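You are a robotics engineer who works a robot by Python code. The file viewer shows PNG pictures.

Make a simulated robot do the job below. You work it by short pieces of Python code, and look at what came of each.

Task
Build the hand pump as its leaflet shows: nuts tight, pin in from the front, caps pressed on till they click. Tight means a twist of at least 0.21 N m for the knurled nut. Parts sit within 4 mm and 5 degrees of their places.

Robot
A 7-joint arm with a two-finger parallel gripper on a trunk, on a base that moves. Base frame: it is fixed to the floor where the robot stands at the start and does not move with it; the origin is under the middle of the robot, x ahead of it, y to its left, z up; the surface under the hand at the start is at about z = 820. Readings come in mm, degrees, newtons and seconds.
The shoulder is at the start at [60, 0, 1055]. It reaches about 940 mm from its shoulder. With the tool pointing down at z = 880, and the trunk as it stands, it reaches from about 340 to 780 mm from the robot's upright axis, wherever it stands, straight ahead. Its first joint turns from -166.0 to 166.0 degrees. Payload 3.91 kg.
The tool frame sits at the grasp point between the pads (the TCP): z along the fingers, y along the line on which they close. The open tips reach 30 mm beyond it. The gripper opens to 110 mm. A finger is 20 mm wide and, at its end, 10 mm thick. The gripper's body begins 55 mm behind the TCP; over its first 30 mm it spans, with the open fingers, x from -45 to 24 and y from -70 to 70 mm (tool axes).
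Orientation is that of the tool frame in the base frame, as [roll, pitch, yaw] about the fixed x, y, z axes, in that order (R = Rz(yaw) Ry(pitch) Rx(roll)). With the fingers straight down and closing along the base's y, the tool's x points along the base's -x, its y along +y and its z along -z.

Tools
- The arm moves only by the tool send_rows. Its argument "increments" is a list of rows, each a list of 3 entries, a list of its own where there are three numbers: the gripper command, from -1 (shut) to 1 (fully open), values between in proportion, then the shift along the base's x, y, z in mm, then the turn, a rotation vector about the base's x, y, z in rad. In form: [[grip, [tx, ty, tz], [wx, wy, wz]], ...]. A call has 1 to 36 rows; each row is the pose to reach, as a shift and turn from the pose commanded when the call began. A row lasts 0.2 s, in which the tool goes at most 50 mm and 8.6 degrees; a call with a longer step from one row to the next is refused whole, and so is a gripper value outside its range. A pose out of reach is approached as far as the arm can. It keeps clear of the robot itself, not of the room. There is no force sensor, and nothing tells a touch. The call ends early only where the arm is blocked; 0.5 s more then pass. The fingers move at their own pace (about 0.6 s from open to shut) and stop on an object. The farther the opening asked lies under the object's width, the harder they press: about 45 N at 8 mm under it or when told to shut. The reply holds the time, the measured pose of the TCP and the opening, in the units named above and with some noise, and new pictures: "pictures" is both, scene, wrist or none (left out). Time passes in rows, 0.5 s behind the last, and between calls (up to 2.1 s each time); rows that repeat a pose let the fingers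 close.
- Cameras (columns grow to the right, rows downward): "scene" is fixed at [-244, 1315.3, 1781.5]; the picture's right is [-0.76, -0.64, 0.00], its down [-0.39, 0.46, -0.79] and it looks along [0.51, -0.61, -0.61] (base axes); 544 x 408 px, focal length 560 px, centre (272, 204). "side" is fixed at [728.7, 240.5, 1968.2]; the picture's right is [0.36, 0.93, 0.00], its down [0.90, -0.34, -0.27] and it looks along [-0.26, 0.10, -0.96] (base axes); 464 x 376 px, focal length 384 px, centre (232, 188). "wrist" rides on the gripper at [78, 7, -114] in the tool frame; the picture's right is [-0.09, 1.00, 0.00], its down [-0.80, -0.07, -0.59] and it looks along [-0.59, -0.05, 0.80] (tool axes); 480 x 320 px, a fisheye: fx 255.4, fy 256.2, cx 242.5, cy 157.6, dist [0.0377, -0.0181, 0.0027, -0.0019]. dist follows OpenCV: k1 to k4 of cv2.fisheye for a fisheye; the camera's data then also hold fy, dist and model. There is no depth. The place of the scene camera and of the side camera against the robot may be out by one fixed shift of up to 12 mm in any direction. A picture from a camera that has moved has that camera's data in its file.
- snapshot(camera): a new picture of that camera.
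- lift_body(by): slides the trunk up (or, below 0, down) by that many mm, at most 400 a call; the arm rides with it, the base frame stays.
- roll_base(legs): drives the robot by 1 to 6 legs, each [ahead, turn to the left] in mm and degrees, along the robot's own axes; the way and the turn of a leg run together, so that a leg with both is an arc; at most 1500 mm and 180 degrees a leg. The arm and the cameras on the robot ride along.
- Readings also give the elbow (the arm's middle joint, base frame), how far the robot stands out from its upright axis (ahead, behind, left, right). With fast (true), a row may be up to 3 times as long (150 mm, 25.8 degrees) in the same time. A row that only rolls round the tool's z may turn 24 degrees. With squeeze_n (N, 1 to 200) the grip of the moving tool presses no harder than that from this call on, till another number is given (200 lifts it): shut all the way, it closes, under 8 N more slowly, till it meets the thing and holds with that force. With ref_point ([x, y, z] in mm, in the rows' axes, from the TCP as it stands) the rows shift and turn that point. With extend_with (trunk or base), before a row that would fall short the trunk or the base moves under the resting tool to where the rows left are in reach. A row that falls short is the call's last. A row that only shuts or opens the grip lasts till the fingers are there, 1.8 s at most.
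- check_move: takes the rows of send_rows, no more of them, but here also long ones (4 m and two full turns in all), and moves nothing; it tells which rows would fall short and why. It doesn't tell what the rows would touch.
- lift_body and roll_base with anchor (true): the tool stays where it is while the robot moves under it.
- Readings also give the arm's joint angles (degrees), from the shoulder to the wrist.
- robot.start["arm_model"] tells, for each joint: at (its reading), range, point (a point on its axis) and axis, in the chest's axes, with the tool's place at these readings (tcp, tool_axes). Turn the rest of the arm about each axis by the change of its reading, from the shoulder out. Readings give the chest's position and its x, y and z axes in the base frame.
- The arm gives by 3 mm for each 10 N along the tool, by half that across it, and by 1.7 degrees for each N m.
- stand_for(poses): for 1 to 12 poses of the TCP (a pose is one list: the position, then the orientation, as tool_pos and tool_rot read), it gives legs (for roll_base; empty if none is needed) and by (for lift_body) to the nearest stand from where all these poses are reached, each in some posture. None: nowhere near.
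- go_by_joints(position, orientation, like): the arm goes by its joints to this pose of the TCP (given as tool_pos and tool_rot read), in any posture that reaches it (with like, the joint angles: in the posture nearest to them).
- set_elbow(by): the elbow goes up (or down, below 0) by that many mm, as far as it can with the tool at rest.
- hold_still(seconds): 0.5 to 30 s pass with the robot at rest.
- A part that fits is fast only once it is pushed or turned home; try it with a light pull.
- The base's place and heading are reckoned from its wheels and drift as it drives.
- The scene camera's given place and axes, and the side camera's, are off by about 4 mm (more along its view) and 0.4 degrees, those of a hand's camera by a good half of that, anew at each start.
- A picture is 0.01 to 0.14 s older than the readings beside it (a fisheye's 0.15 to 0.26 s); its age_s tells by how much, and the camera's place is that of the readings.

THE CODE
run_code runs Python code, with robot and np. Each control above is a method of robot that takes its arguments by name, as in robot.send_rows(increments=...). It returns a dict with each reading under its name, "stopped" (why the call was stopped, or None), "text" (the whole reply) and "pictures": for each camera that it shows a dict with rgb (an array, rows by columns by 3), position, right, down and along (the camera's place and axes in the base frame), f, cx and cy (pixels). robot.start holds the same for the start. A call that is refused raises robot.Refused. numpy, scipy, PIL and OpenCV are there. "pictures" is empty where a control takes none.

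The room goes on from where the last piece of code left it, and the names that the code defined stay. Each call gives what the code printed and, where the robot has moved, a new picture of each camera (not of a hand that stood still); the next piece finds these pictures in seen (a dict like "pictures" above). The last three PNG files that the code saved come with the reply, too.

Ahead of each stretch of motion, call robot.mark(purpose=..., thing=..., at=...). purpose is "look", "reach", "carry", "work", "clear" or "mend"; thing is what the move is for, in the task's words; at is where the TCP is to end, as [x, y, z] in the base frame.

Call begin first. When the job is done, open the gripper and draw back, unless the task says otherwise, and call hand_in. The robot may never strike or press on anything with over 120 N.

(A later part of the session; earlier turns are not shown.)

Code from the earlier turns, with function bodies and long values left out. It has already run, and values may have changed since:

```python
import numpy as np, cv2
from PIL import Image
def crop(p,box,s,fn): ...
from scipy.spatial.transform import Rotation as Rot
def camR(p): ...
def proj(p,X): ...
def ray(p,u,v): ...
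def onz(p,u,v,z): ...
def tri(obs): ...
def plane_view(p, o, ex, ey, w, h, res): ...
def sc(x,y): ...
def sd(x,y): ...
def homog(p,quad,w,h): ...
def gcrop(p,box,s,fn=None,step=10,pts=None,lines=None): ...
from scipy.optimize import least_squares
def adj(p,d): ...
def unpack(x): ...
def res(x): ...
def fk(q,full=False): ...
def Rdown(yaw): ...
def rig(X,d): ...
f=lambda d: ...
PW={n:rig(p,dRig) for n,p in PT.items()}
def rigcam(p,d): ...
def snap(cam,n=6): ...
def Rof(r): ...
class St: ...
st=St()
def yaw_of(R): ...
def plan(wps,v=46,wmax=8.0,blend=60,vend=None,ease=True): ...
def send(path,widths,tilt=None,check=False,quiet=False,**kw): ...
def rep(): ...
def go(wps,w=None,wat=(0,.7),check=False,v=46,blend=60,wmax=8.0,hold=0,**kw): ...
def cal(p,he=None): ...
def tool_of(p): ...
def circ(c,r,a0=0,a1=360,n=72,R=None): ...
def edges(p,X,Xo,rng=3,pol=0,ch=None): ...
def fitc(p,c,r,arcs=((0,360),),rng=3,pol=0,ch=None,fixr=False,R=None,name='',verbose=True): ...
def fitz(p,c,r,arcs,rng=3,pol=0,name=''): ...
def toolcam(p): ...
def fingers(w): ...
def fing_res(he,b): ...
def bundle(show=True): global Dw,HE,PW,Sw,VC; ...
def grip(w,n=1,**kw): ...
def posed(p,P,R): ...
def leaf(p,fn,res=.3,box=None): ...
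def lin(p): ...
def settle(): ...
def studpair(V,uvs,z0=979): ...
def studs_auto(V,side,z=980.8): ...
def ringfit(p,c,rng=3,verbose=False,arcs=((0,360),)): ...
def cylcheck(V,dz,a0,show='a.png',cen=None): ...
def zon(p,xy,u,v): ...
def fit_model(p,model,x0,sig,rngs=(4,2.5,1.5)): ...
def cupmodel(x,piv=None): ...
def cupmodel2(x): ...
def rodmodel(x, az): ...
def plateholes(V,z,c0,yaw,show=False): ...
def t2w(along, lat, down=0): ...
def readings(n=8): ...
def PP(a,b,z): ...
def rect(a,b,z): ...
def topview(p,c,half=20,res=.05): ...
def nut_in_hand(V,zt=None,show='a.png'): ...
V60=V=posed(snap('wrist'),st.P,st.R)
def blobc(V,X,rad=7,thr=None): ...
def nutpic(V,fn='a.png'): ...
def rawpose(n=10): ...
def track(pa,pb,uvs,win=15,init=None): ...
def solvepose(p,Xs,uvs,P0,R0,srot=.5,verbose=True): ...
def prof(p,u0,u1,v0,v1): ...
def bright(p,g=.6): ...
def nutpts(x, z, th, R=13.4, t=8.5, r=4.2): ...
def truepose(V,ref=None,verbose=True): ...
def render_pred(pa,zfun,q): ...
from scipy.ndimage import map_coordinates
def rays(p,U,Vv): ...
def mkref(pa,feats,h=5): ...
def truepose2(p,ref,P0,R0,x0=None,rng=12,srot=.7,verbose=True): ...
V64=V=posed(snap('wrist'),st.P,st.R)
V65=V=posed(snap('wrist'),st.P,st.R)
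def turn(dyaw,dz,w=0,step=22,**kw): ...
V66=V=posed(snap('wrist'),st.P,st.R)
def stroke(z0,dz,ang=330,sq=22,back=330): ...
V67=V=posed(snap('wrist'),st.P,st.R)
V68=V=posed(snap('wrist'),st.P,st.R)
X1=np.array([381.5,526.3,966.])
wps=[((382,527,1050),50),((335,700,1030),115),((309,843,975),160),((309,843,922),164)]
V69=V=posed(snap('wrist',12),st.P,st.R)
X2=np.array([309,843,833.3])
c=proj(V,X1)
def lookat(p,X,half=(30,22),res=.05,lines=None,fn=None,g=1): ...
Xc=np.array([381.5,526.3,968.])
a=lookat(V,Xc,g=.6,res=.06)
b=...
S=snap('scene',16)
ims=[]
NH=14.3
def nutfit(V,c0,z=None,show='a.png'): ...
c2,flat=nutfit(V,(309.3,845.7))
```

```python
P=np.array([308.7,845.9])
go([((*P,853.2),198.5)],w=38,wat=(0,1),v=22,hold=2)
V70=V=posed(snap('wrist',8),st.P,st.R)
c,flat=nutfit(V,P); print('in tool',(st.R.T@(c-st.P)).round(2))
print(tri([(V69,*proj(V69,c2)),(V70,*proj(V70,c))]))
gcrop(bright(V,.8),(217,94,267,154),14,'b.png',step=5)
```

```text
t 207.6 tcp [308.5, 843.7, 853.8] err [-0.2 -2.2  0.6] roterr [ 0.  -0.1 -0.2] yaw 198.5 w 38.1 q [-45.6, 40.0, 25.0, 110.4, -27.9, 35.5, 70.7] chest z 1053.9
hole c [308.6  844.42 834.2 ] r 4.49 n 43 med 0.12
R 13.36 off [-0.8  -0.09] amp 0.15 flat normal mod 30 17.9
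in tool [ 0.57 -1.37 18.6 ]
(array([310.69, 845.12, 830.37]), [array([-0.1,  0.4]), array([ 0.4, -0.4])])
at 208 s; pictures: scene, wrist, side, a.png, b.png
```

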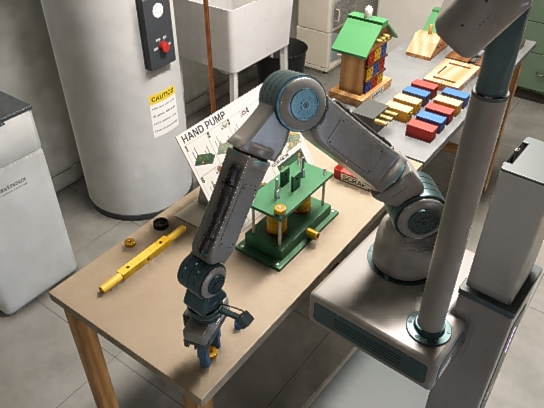

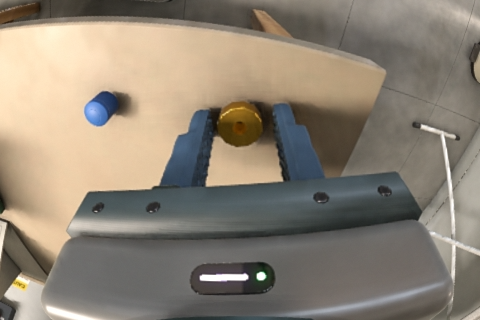

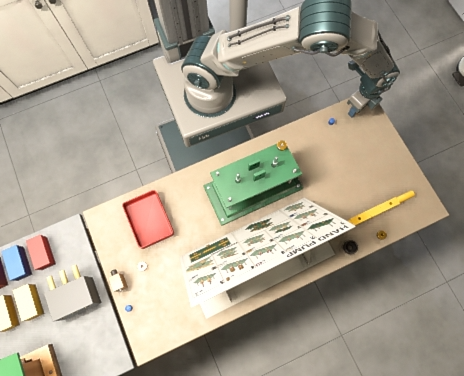

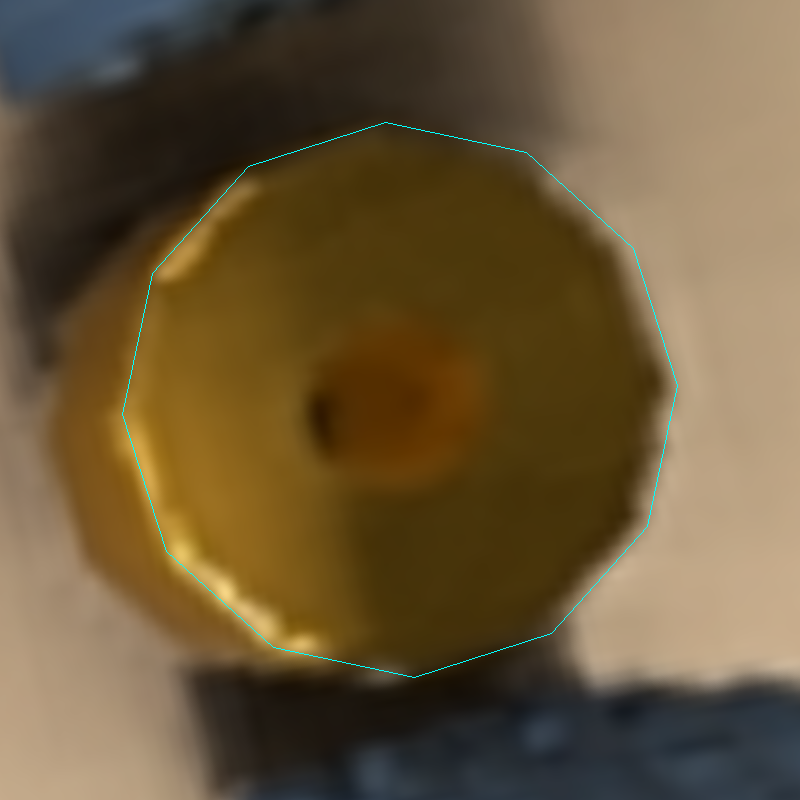

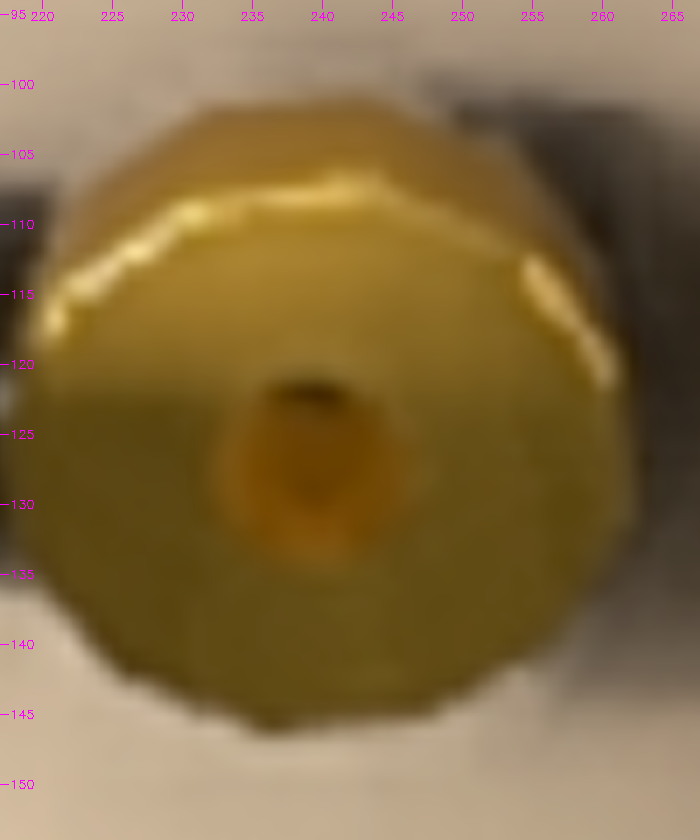

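```python
for nm,p in (('V60',V60),('V64',V64),('V65',V65),('V68',V68)):
    print(nm,p['position'].round(1))
def white(V,uv,rad=6):
    c=np.array(uv,float); g=V['rgb'].astype(float).min(2); yy,xx=np.mgrid[:g.shape[0],:g.shape[1]]
    for it in range(3):
        m=(xx-c[0])**2+(yy-c[1])**2<rad*rad; w=np.clip((g-225)/25,0,1)*m
        c=np.array([(w*xx).sum(),(w*yy).sum()])/w.sum()
    return c
o60=dict(FL=(240.3,98.7),FR=white(V60,(451.5,96.5),3.5),BR=white(V60,(467.8,12),3.5))
print(o60)
for z in (979.8,980.8,981.8,982.8):
    A={k:onz(V60,*v,z) for k,v in o60.items()}
    print(z,'FL',A['FL'].round(2),'FL-FR',np.linalg.norm(A['FL']-A['FR']).round(2),'FR-BR',np.linalg.norm(A['BR']-A['FR']).round(2),'diag',np.linalg.norm(A['BR']-A['FL']).round(2),A['FR'].round(1),A['BR'].round(1))
o68=dict(FL=white(V68,(244,131.9),6),BL=white(V68,(341,27),7))
print(o68)
for z in (979.8,980.8,981.8,982.8):
    A={k:onz(V68,*v,z) for k,v in o68.items()}; print(z,A['FL'].round(2),A['BL'].round(2),np.linalg.norm(A['FL']-A['BL']).round(2))
gcrop(V68,(420,150,480,210),12,'a.png',step=5)
```

```text
V60 [ 459.6  523.1 1161. ]
V64 [ 459.1  527.3 1121. ]
V65 [ 458.4  535.  1113. ]
V68 [ 440.4  576.1 1110. ]
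{'FL': (240.3, 98.7), 'FR': array([451.58,  96.37]), 'BR': array([468.31,  11.94])}
979.8 FL [380.76 526.44 979.8 ] FL-FR 197.53 FR-BR 80.82 diag 213.57 [392.5 329.3 979.8] [473.2 333.9 979.8]
980.8 FL [381.2  526.42 980.8 ] FL-FR 196.44 FR-BR 80.38 diag 212.4 [392.9 330.3 980.8] [473.1 335.  980.8]
981.8 FL [381.63 526.41 981.8 ] FL-FR 195.35 FR-BR 79.93 diag 211.22 [393.3 331.4 981.8] [473.1 336.  981.8]
982.8 FL [382.07 526.39 982.8 ] FL-FR 194.26 FR-BR 79.48 diag 210.04 [393.6 332.5 982.8] [473.  337.  982.8]
{'FL': array([243.66, 131.87]), 'BL': array([341.43,  27.46])}
979.8 [381.88 524.54 979.8 ] [462.  528.6 979.8] 80.23
980.8 [382.33 524.94 980.8 ] [461.84 528.96 980.8 ] 79.61
981.8 [382.78 525.34 981.8 ] [461.67 529.33 981.8 ] 79.0
982.8 [383.23 525.73 982.8 ] [461.51 529.69 982.8 ] 78.38
at 208 s; pictures: a.png
```

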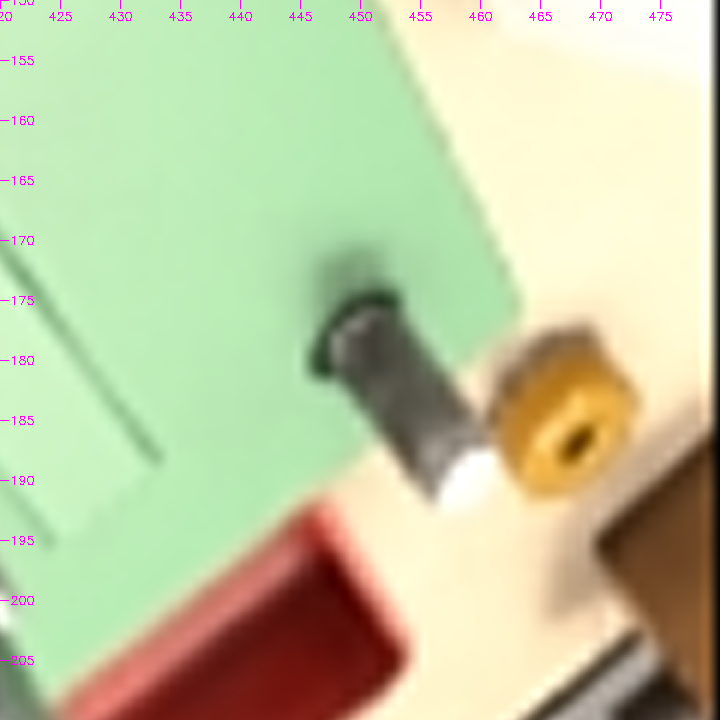

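```python
c=onz(V70,239.6,127.3,853.2-19.0); print(c,st.R.T@(c-st.P))
send(np.array([[*c[:2],853.2,198.2]]*2),[34,0],squeeze_n=40)
V71=V=posed(snap('wrist',8),st.P,st.R)
VT=posed(V,np.zeros(3),np.eye(3))
def nut_px(V,show='a.png',zt=19.0):
    # silhouette fit of the far half and near edges in the tool frame
    c0=t2w(0,0,zt); yw=st.yaw
    o1,_=fitc(V,c0,13.55,arcs=((yw+180-50,yw+180+50),),fixr=True,verbose=False)
    o2,_=fitc(V,c0-[0,0,9.5],13.55,arcs=((yw-50,yw+50),),fixr=True,verbose=False)
    t1=st.R.T@(o1-st.P); t2=st.R.T@(o2-st.P); print('far edge',t1.round(2),'near bottom edge',t2.round(2))
    if show: gcrop(bright(V,.7),(217,94,267,154),14,show,step=5,lines=[circ(o1,13.55,0,360,40),circ(o1,4.15,0,360,40),circ(o1-[0,0,9.5],13.55,yw-80,yw+80,30)])
    return t1,t2
nut_px(V)
```

```text
[308.23 844.37 834.2 ] [ 0.93 -1.3  19.  ]
t 208.7 tcp [306.6, 841.4, 853.7] err [-1.6 -3.   0.5] roterr [ 0.2 -0.3 -0.3] yaw 198.2 w 25.7 q [-45.8, 39.6, 24.6, 111.3, -28.0, 34.8, 71.3] chest z 1053.9
far edge [-0.71  0.09 19.  ] near bottom edge [-0.97  0.3  28.5 ]
at 209 s; pictures: scene, wrist, side, a.png
```

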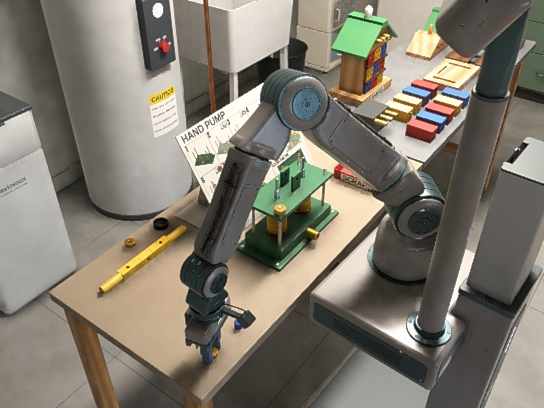

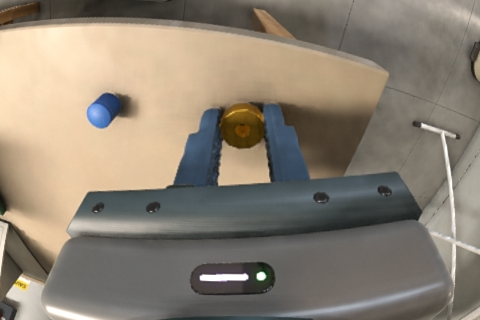

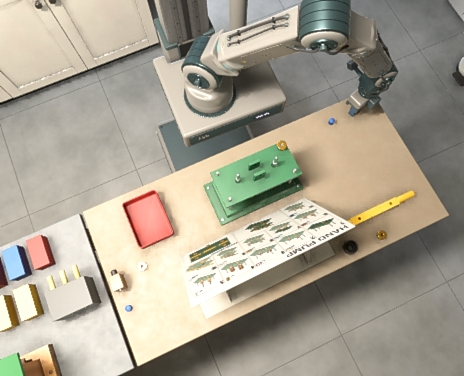

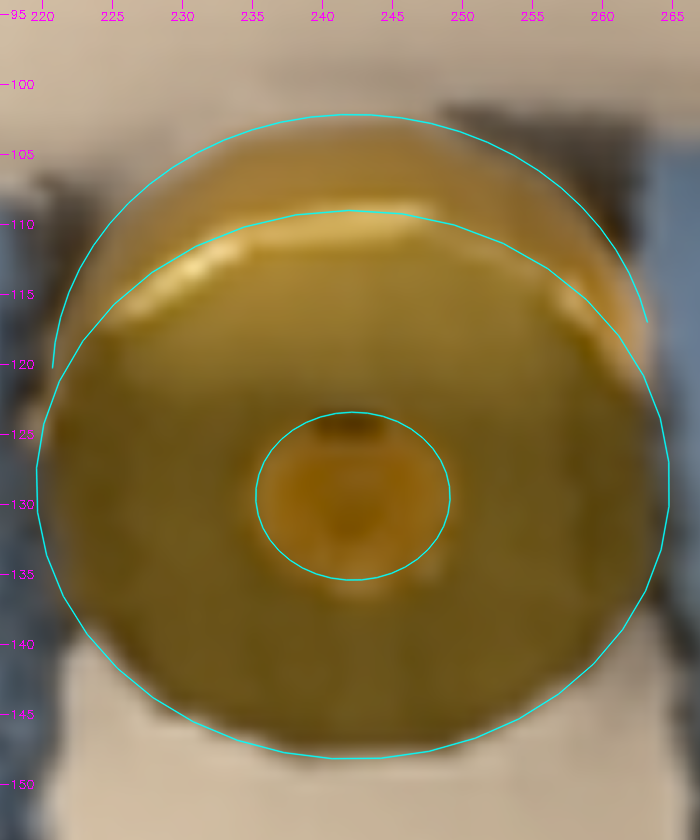

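```python
NT=np.array([-0.75,0.1,19.0])
BR=np.array([472.6,335.2,980.8])
yw=330.
Pt=BR-Rdown(yw)@NT*[1,1,0]
wps=[((312,835,985),225),((400,600,1078),280),((468,352,1078),326),((*Pt[:2],1050),yw)]
robot.mark(purpose='carry',thing='nut',at=[*Pt[:2],1000])
o=go(wps,hold=3,wmax=8.3)
V72=V=posed(snap('wrist',8),st.P,st.R)
nut_px(V,show=None)
c=proj(V,BR)
gcrop(V,(c[0]-14,c[1]-18,c[0]+14,c[1]+12),28,'a.png',step=2)
gcrop(V,(0,0,480,200),2.8,'b.png',step=40,pts=[PP(98,40,980.8),PP(98,-40,980.8),PP(-98,-40,980.8),PP(-98,40,980.8),PP(55,0,1020.5),PP(-55,0,1020.5)])
```

```text
t 212.9 tcp [471.9, 331.9, 1049.3] err [-1.4 -3.  -0.7] roterr [ 0.   0.2 -0.3] yaw 330.0 w 25.7 q [32.1, 4.3, 20.8, 122.1, -2.0, 54.1, -159.5] chest z 1054.0
far edge [-0.66  0.02 19.  ] near bottom edge [-0.89 -0.11 28.5 ]
at 213 s; pictures: scene, wrist, side, a.png, b.png
```

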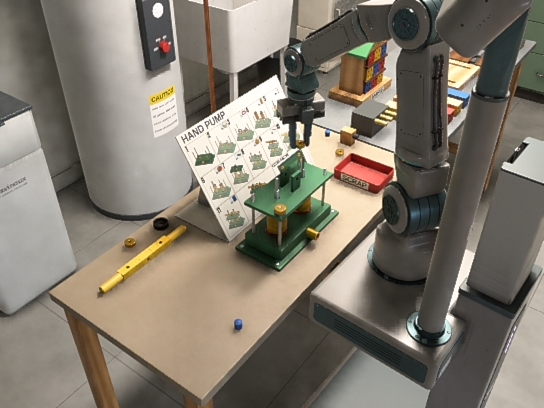

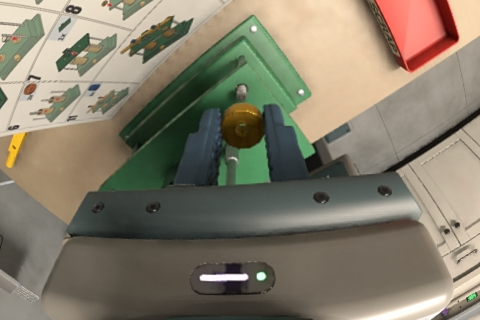

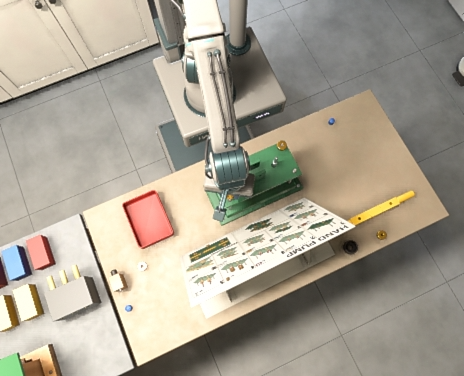

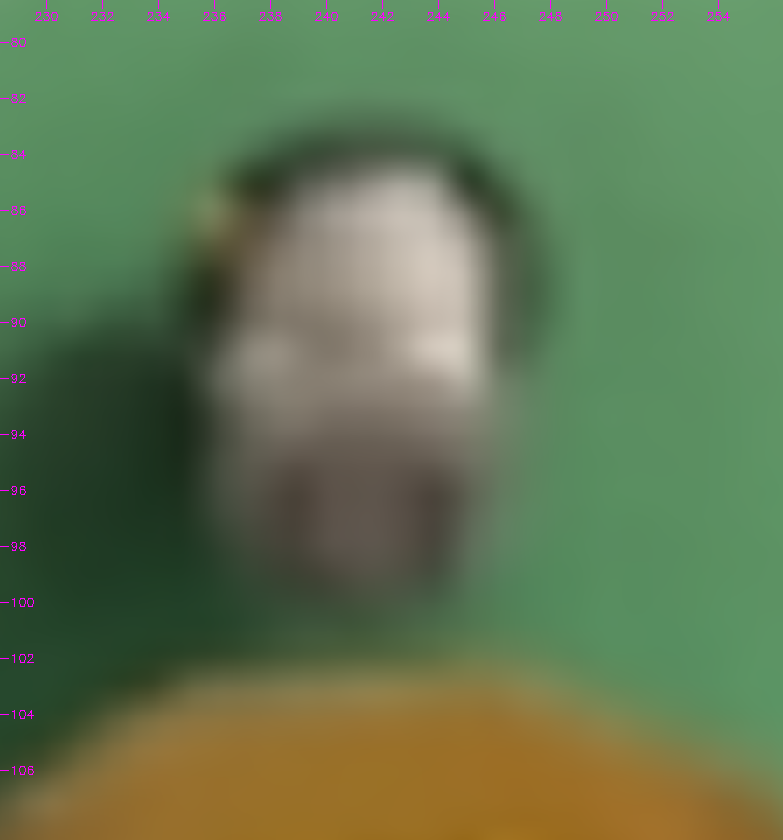

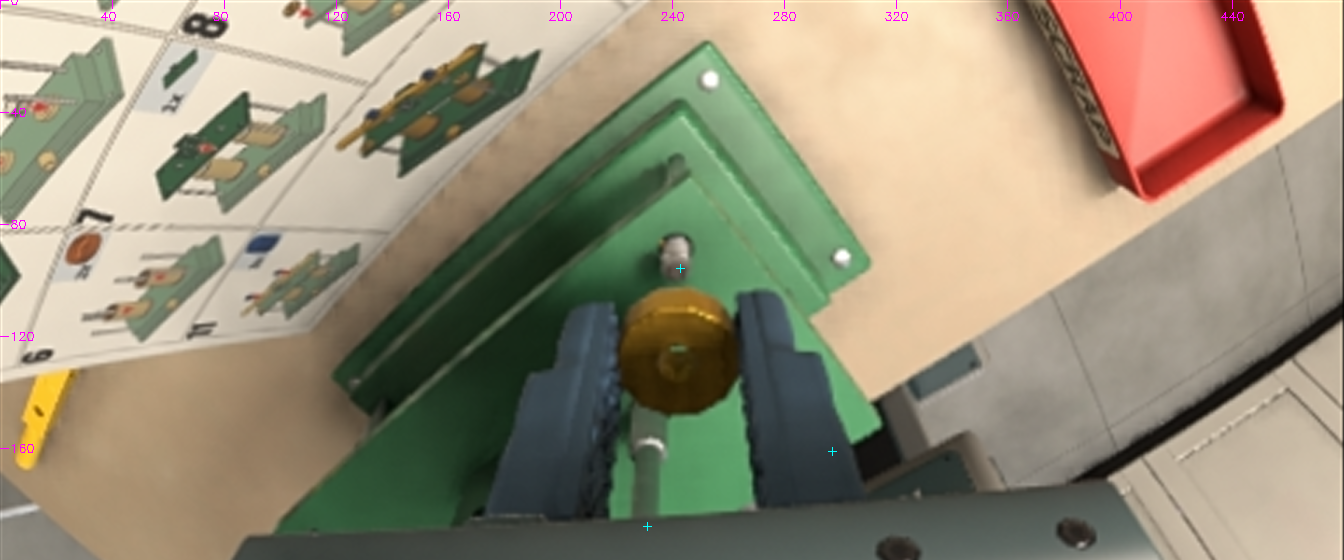

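```python
print({k:np.round(v,1) for k,v in PW.items()})
for z in (979.8,980.8,981.8): print(z,onz(V,241.4,96.8,z).round(2))
print(fitc(V,onz(V,241.4,88.8,962.8),4.7,fixr=True,arcs=((330-90,330+90),)))
gcrop(bright(V,.8),(228,30,262,70),20,'a.png',step=2)
```

```text
{'scrFL': array([365.8, 552. , 830.7]), 'scrBL': array([475.6, 557.3, 830.7]), 'scrFR': array([379.4, 296.6, 830.7]), 'scrBR': array([489.1, 301.5, 830.7]), 'seatL': array([424.4, 484.3, 874.7]), 'seatR': array([430.2, 375.8, 874.7]), 'sbFL': array([383. , 523.9, 863.8]), 'sbBL': array([463.1, 528.6, 863.9]), 'sbFR': array([393.6, 327.6, 863.8]), 'sbBR': array([473.3, 332.4, 863.8]), 'stFL': array([382.9, 523.7, 980.8]), 'stBL': array([463.1, 528.4, 980.8]), 'stFR': array([393.6, 327.5, 980.9]), 'stBR': array([473.3, 332.4, 980.9]), 'nut1': array([313.6, 626.4, 832.2]), 'nut2': array([309.5, 842.3, 832.2]), 'nut3': array([707.3, 727.2, 832.2]), 'nut4': array([531.7,  34. , 832.2]), 'phFR': array([377.4, 650.3, 828.4]), 'phBR': array([456.8, 642.7, 828.4]), 'phFL': array([396.6, 845.5, 828.4]), 'phBL': array([476.3, 837.6, 828.4]), 'phR': array([421.3, 689.2, 828.5]), 'phL': array([432.1, 798.7, 828.4]), 'lvR': array([638.9, 684.6, 838.6]), 'lvL': array([632.2, 794.4, 838.6]), 'ring1': array([434.6, -36.5, 820.7]), 'ring2': array([612.9,  46.8, 820.7]), 'vR': array([354.7, -22.2, 837.9]), 'vL': array([692.4, 806.4, 837.8]), 'cR': array([447.8, 219. , 903.9]), 'cL': array([557.5, 761.9, 904. ]), 'ptR': array([339.4, 229.9, 953.6]), 'ptL': array([565.6, 672.5, 953.6]), 'pbR': array([339.4, 229.9, 824.8]), 'pbL': array([565.6, 672.7, 824.8]), 'capL': array([316.4, 749.3, 834.8]), 'capR': array([629.3, -37.9, 834.9]), 'cupL': array([542.4, 866.2, 832.3]), 'pinhead': array([523.1, -41.7, 854.7]), 'cupR': array([707.6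,  31.1, 832.3])}
979.8 [472.45 336.2  979.8 ]
980.8 [472.8  335.95 980.8 ]
981.8 [473.15 335.7  981.8 ]
 c [471.02 336.28 962.8 ] r 4.7 n 30 med 0.19
(array([471.02, 336.28, 962.8 ]), 4.7)
at 213 s; pictures: a.png
```

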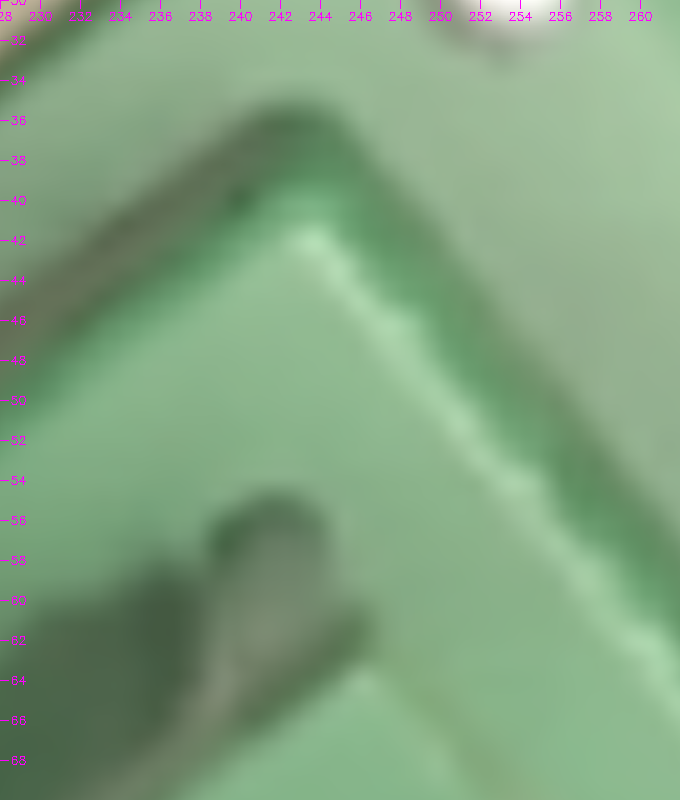

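```python
print('foot',onz(V,241.6,57.9,863.8).round(2), fitc(V,onz(V,241.6,57.9,863.8),4,fixr=True,arcs=((330-70,330+70),))[0].round(2))
for z in (962.8,964,965,966): print(z,fitc(V,onz(V,241.4,88.8,z),4.7,fixr=True,arcs=((330-90,330+90),),verbose=False)[0].round(2))
print('screws',onz(V,*white(V,(253.5,28),5),830.7).round(2),onz(V,*white(V,(300.5,92),5),830.7).round(2),np.linalg.norm(onz(V,*white(V,(253.5,28),5),830.7)-onz(V,*white(V,(300.5,92),5),830.7)))
gcrop(V,(100,0,330,200),5,'a.png',step=20,lines=[rect(113,55,962.8),rect(113,55,954.8)])
```

```text
c [473.32 336.03 863.8 ] r 4 n 29 med 0.06
foot [473.34 336.02 863.8 ] [473.32 336.03 863.8 ]
962.8 [471.02 336.28 962.8 ]
964 [471.37 336.   964.  ]
965 [471.67 335.76 965.  ]
966 [471.96 335.53 966.  ]
screws [490.15 306.1  830.7 ] [381.37 299.55 830.7 ] 108.97248484849919
at 213 s; pictures: a.png
```

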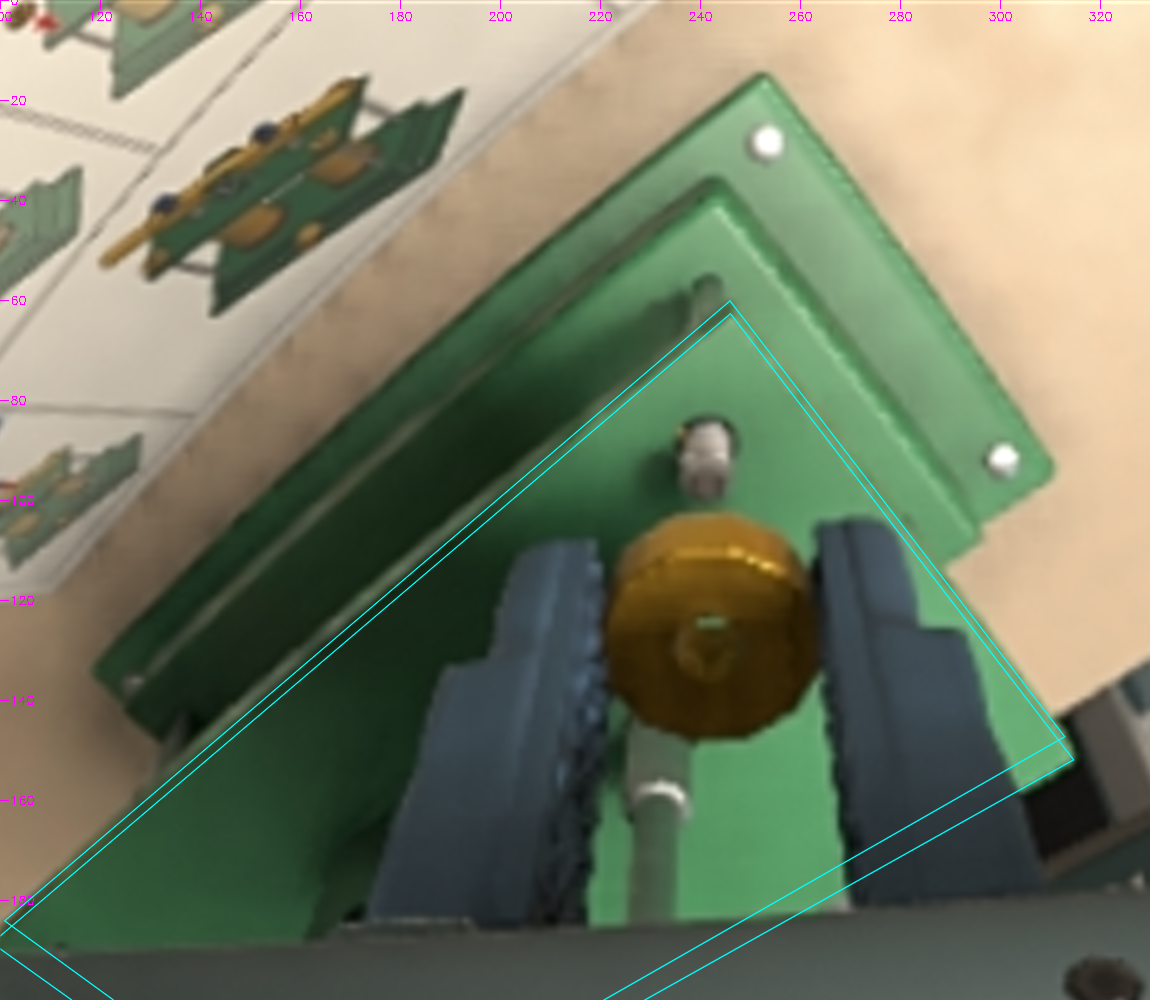

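```python
NT=np.array([-0.72,0.03,19.0]); ST=np.array([473.0,335.8,981.3])
ref72=mkref(V72,[((253.5,28),830.7),((300.5,92),830.7),((241.6,56),863.8),((246,63),963.5),((241.4,85),963.5),((253,15),829),((310,94),829),((119,134),829),((232,159),987),((314,152),963),((409,70),850),((457,39),850),((14,147),838.5),((296,107),863)])
Pt=ST-st.R@NT*[1,1,0]; print(Pt)
robot.mark(purpose='carry',thing='nut',at=[*Pt[:2],1000])
send(np.array([[*Pt[:2],z,330] for z in (1040,1028,1021,1019,1019)]),[0]*5)
V73=V=posed(snap('wrist',8),st.P,st.R); x=truepose2(V,ref72,st.P,st.R)
Rt=Rot.from_rotvec(np.radians(x[3:])).as_matrix()@st.R
print('nut bottom - stud',(st.P+x[:3]+Rt@(NT+[0,0,14.4])-ST).round(2))
```

```text
[473.64 335.47 981.3 ]
t 214.1 tcp [472.9, 333.5, 1017.7] err [-0.7 -2.  -1.3] roterr [ 0.   0.2 -0.3] yaw 330.0 w 25.7 q [31.4, 7.3, 20.6, 124.6, -3.5, 48.8, -157.8] chest z 1054.0
true-cmd [0.19 0.33 0.63] rot [ 0.07  0.03 -0.04] true [ 473.83  335.8  1019.63] res [0.1 0.1 0.2 0.5 0.1 0.  0.1 0.3 0.  0.1 0.  0.3 0.6]
nut bottom - stud [0.17 0.37 4.93]
at 214 s; pictures: scene, wrist, side
```

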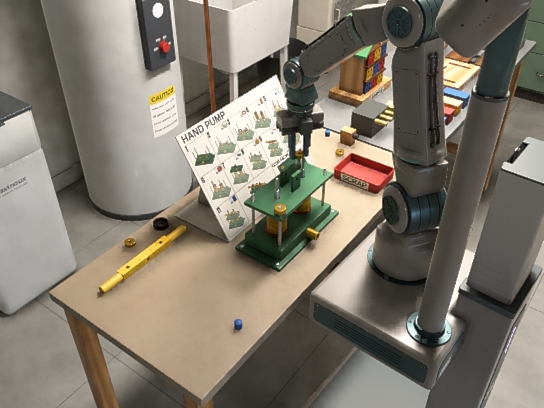

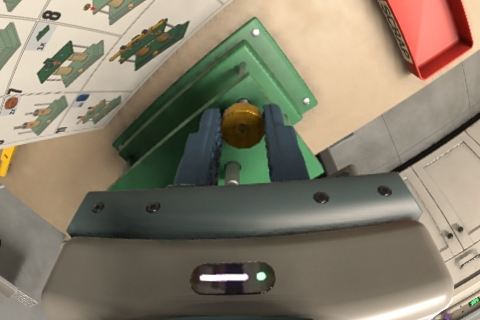

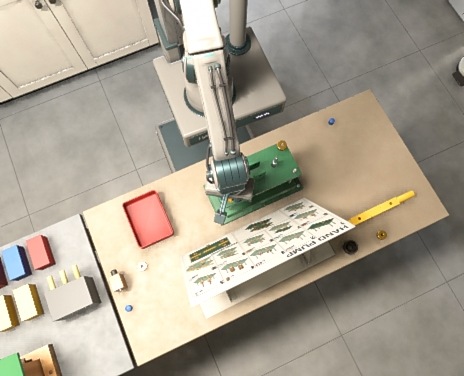

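```python
Pt=Pt-[0.17,0.37,0]
send(np.array([[*Pt[:2],z,330] for z in (1016,1013.5,1011.5,1011.5)]),[0]*4)
def chk(ref,x0=None):
    global V
    V=posed(snap('wrist',8),st.P,st.R); x=truepose2(V,ref,st.P,st.R,x0=x0)
    Rt=Rot.from_rotvec(np.radians(x[3:])).as_matrix()@st.R
    print('nut bottom - stud',(st.P+x[:3]+Rt@(NT+[0,0,14.4])-ST).round(2)); nut_px(V); return x
x=chk(ref72)
```

```text
t 215.1 tcp [473.5, 333.3, 1011.0] err [ 0.  -1.8 -0.5] roterr [-0.2  0.  -0.4] yaw 330.0 w 25.7 q [31.3, 8.0, 20.5, 125.2, -4.0, 47.4, -157.4] chest z 1054.0
true-cmd [ 1.17 -0.3   0.49] rot [ 0.03  0.04 -0.05] true [ 474.64  334.8  1011.99] res [0.2 0.1 0.1 0.  0.2 0.3 0.1 2.1 0.1 0.  0.3 0.6]
nut bottom - stud [ 0.97 -0.65 -2.71]
far edge [-0.68  0.02 19.  ] near bottom edge [-0.78  0.09 28.5 ]
at 215 s; pictures: scene, wrist, side, a.png
```

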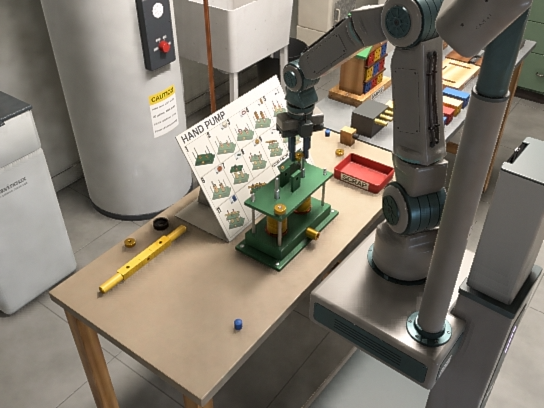

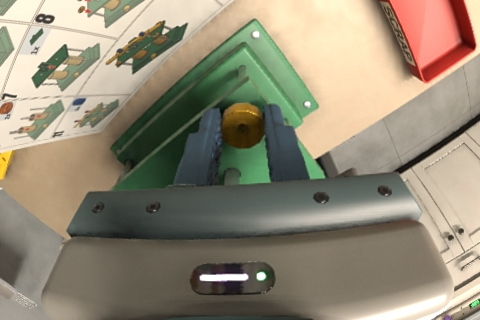

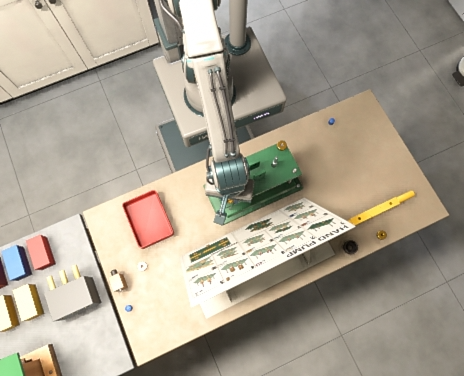

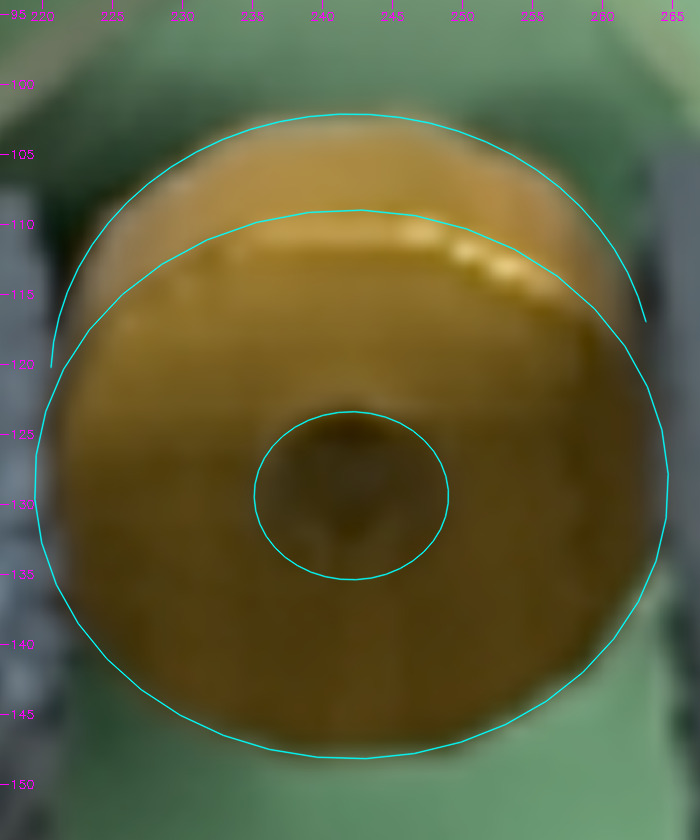

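```python
Pt=Pt+[1.15,-0.75,0]
send(np.array([[*Pt[:2],z,330+k] for k,z in enumerate((1008,1004,1001,999,999))]),[0]*5)
x=chk(ref72); V74=V
```

```text
t 216.3 tcp [471.7, 333.6, 1002.3] err [-2.9 -0.7  3.3] roterr [-0.2  0.3 -0.6] yaw 334.0 w 25.2 q [34.9, 9.5, 24.7, 125.6, -5.8, 46.2, -159.3] chest z 1054.2
true-cmd [-0.15  0.17  2.98] rot [ 0.07  0.25 -1.66] true [ 474.47  334.52 1001.98] res [0.1 0.1 0.1 0.1 0.1 0.1 0.2 0.  0.8]
nut bottom - stud [  0.67  -0.93 -12.71]
far edge [ 0.08 -0.09 19.  ] near bottom edge [-0.15  0.05 28.5 ]
at 216 s; pictures: scene, wrist, side, a.png
```

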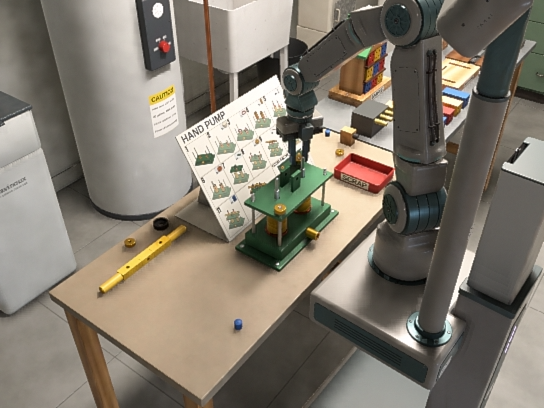

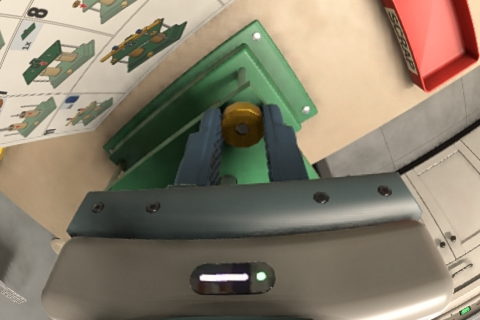

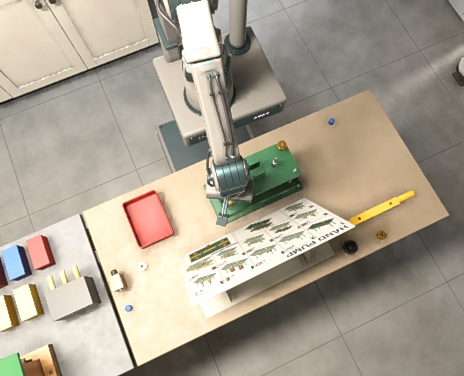

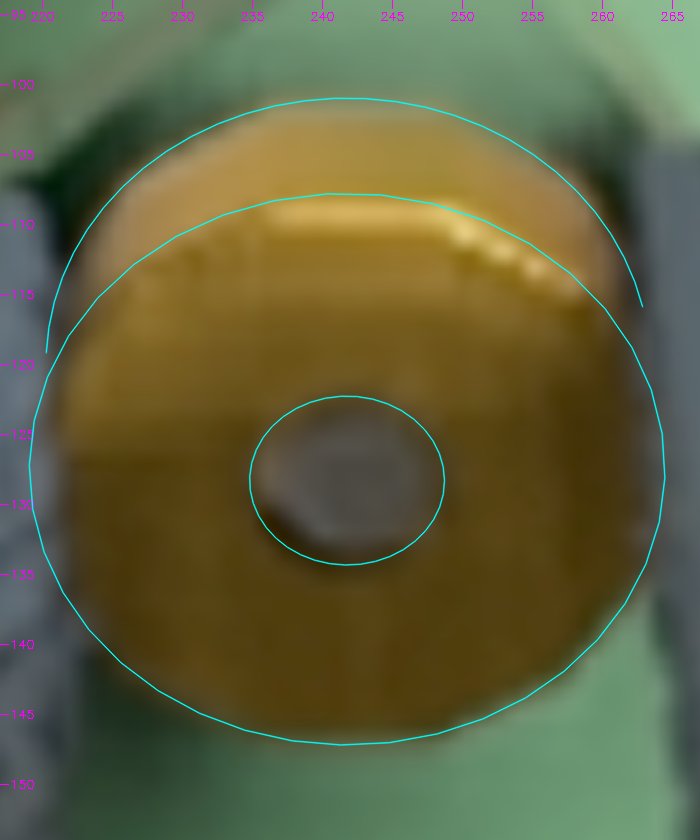

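```python
def handmask():
    m=np.ones((320,480),np.uint8)
    cv2.fillPoly(m,[np.int32([[60,240],[80,186],[145,180],[168,128],[186,102],[222,96],[265,94],[300,96],[315,122],[332,172],[402,166],[428,215],[460,240],[465,320],[35,320],[35,270]])],0); return m
HM=handmask()
def plate_edges(a=113.5,b=56,z=963.5,n=60):
    L=[]
    for p0,p1 in (((a,b),(-a,b)),((a,-b),(-a,-b)),((a,b),(a,-b)),((-a,b),(-a,-b))):
        A,B=PP(*p0,z),PP(*p1,z); m=int(np.linalg.norm(A-B)/2.5); t=np.linspace(.02,.98,m)[:,None]; d=(B-A)/np.linalg.norm(B-A)
        L.append((A+(B-A)*t,np.array([d[1],-d[0],0])))
    return L
def yawfit(p,P,yaw,rng=(-4,14),show=None):
    im=cv2.GaussianBlur(p['rgb'].astype(np.float32),(0,0),.8); L=plate_edges()
    def score(dy,ret=False):
        q=posed(p,P,Rdown(yaw+dy)); tot=0; offs=np.arange(-4,4.01,.25); res=[]
        for X,nn in L:
            uv=proj(q,X); ok=(uv[:,0]>6)&(uv[:,0]<473)&(uv[:,1]>6)&(uv[:,1]<313)&((X-q['position'])@q['along']>0)
            ok[ok]=HM[uv[ok,1].astype(int),uv[ok,0].astype(int)]>0
            if ok.sum()<10: continue
            U=proj(q,(X[ok][:,None]+offs[None,:,None]*nn).reshape(-1,3))
            pr=np.stack([map_coordinates(im[...,k],[U[:,1],U[:,0]],order=1,mode='nearest') for k in range(3)],1).reshape(ok.sum(),len(offs),3)
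            g=np.sqrt(np.linalg.norm(np.gradient(pr,axis=1),axis=2)+1e-6)**1.5; s=g.sum(0); tot+=s.max(); res.append((int(ok.sum()),float(offs[s.argmax()])))
        return (tot,res) if ret else tot
    D=np.arange(rng[0],rng[1]+.01,.5); s=np.array([score(d) for d in D]); d0=D[s.argmax()]
    D=d0+np.arange(-1,1.01,.1); s=np.array([score(d) for d in D]); k=np.polyfit(D,s,2); dy=float(np.clip(-k[1]/2/k[0],D[0],D[-1]))
    if show: gcrop(posed(p,P,Rdown(yaw+dy)),(0,0,480,220),2.6,show,step=40,lines=[X for X,_ in L])
    return round(dy,2),score(dy,True)[1]
for nm,p,P_,y_ in (('V72',V72,(473.25,334.9,1050),330),('V73',V73,(473.64,335.47,1019),330),('V74',V74,st.P,334),('V65',V65,(382.16,526.16,1000),372),('V66',V66,(382.16,526.16,999),42),('V67',V67,(382.16,526.16,998),42),('V68',V68,(382.16,526.16,997),46)):
    print(nm,yawfit(p,np.array(P_,float),y_))
```

```text
V72 (-0.02, [(75, -1.0), (14, -1.75)])
V73 (1.36, [(46, 1.25)])
V74 (0.28, [(32, -0.25)])
V65 (0.06, [(14, 1.75), (61, -1.0), (22, 2.25)])
V66 (3.79, [(83, 1.5), (28, 1.5), (22, -1.0)])
V67 (10.66, [(88, 0.75), (32, 1.75), (12, -1.5)])
V68 (0.11, [(84, 1.0), (28, 0.5), (22, -0.25)])
at 216 s; pictures: none, as the robot has not moved
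```

```python
e_t=onz(VT,242.2,128.4,20.7); print(e_t); ecc=np.array([e_t[0],e_t[1]*.5,0])
AX=(st.P+st.R@ecc)[:2]; print(AX)
def turnab(AX,ecc,dyaw,z1,w=0,step=23.5,**kw):
    n=int(np.ceil(abs(dyaw)/step)); f=np.arange(1,n+1)/n; ys=st.yaw+dyaw*f
    path=np.array([[*(AX-(Rdown(y)@ecc)[:2]),st.P[2]+(z1-st.P[2])*g,y] for y,g in zip(ys,f)])
    return send(path,[w]*n,**kw)
def look(fn='a.png',prev=()):
    global V
    V=posed(snap('wrist',8),st.P,st.R); print('yaw lag',yawfit(V,st.P+[0,0,1],st.yaw,show='b.png'))
    ims=[gcrop(bright(p,.8),(222,97,262,153),12,None,step=5) for p in (*prev,V)]
    Image.fromarray(np.hstack(ims)).save(fn); return V
robot.mark(purpose='work',thing='nut',at=[*AX,997])
try: turnab(AX,ecc,-117,1000.2,squeeze_n=20)
except robot.Refused as ex: print(ex)
V75=look(prev=(V74,))
```

```text
[-0.94  0.08 20.7 ]
[473.75 334.72]
t 217.6 tcp [471.6, 331.0, 1001.6] err [-1.4 -3.1  1.4] roterr [0.3 0.1 0.1] yaw 217.0 w 25.2 q [21.6, 8.6, 9.8, 125.9, -1.7, 45.8, -47.3] chest z 1054.0
yaw lag (10.96, [(85, -2.5), (19, -1.25), (29, -0.75)])
at 218 s; pictures: scene, wrist, side, b.png, a.png
```

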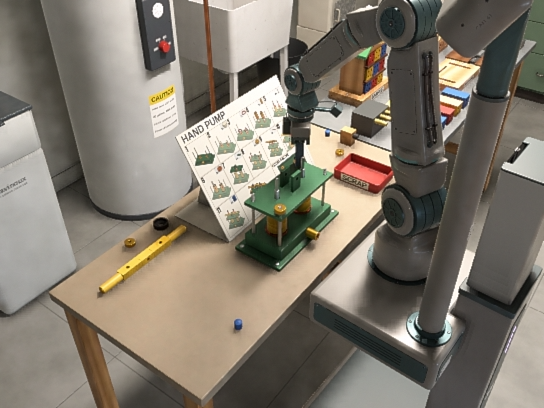

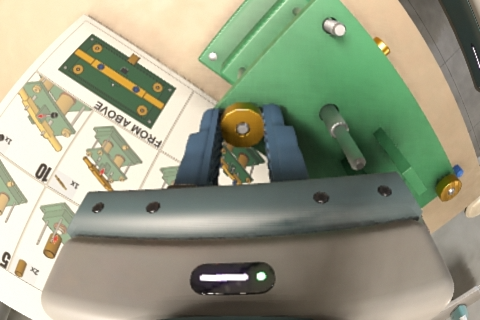

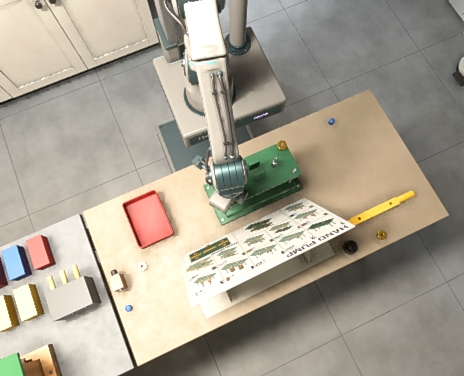

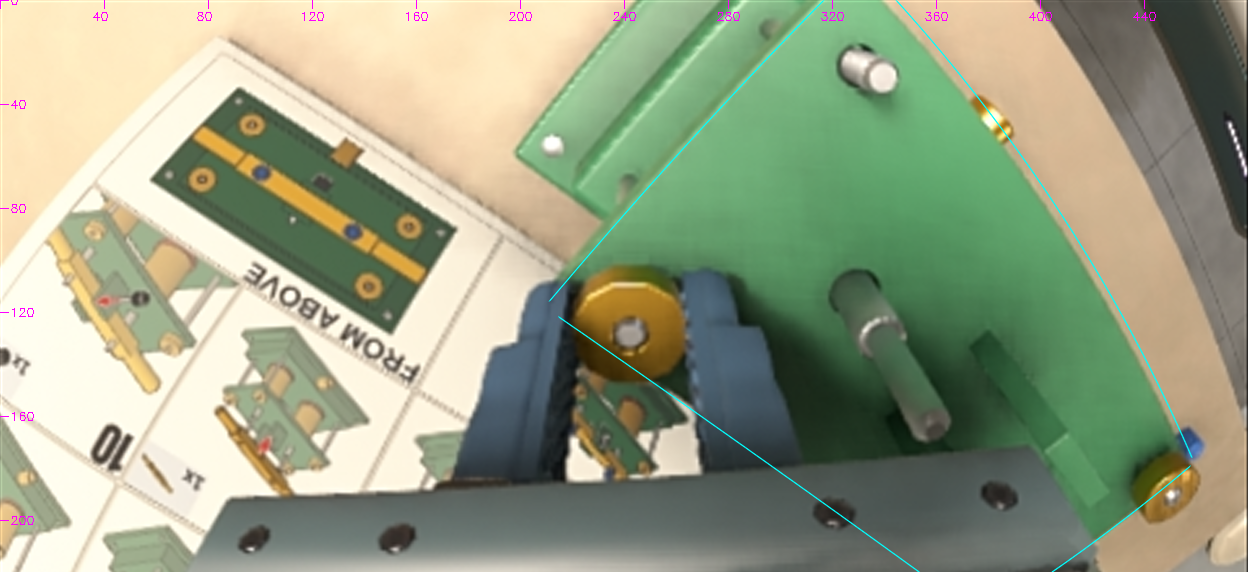

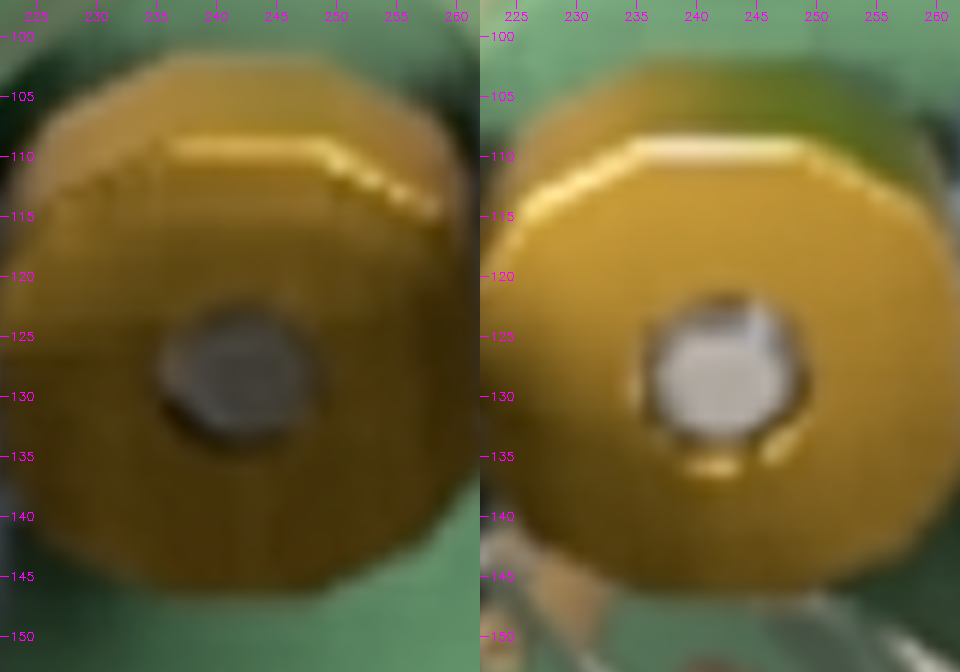

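```python
turnab(AX,ecc,3-st.yaw,999.3)
def stroke(AX,z0,dz,ang=330,sq=28,back=330,hold=0,ytop=None):
    P0=st.P[:2].copy(); y0=st.yaw; zc=st.P[2]
    n=int(np.ceil(back/23.7)); f=np.arange(1,n+1)/n
    a=np.c_[P0+(AX-P0)*f[:,None],zc+(z0-zc)*f,y0+back*f]
    m=int(np.ceil(ang/23.7)); g=np.arange(1,m+1)/m
    b=np.c_[np.tile(AX,(m,1)),z0+dz*g,y0+back-ang*g]
    path=np.r_[[np.r_[P0,zc,y0]],a,[a[-1]],[a[-1]],b,np.repeat(b[-1:],hold,0)]; ws=[33]+[33]*n+[33,0]+[0]*(m+hold)
    return send(path,ws,squeeze_n=sq)
o=stroke(AX,999.0,-1.3,hold=2)
V76=look(prev=(V74,V75))
```

```text
t 220.1 tcp [472.6, 333.0, 1001.0] err [-2.1 -1.8  1.7] roterr [-0.1  0.2  0. ] yaw 3.0 w 25.2 q [-1.9, 9.0, -15.2, 125.7, 3.1, 45.8, 162.4] chest z 1054.1
t 227.5 tcp [471.8, 333.1, 997.8] err [-2.  -1.6  0.1] roterr [-0.2  0.6 -0.4] yaw 3.0 w 25.3 q [-3.3, 9.4, -16.6, 126.1, 3.4, 45.5, 162.4] chest z 1054.2
yaw lag (2.18, [(90, -3.25), (43, 3.5)])
at 228 s; pictures: scene, wrist, side, b.png, a.png
```

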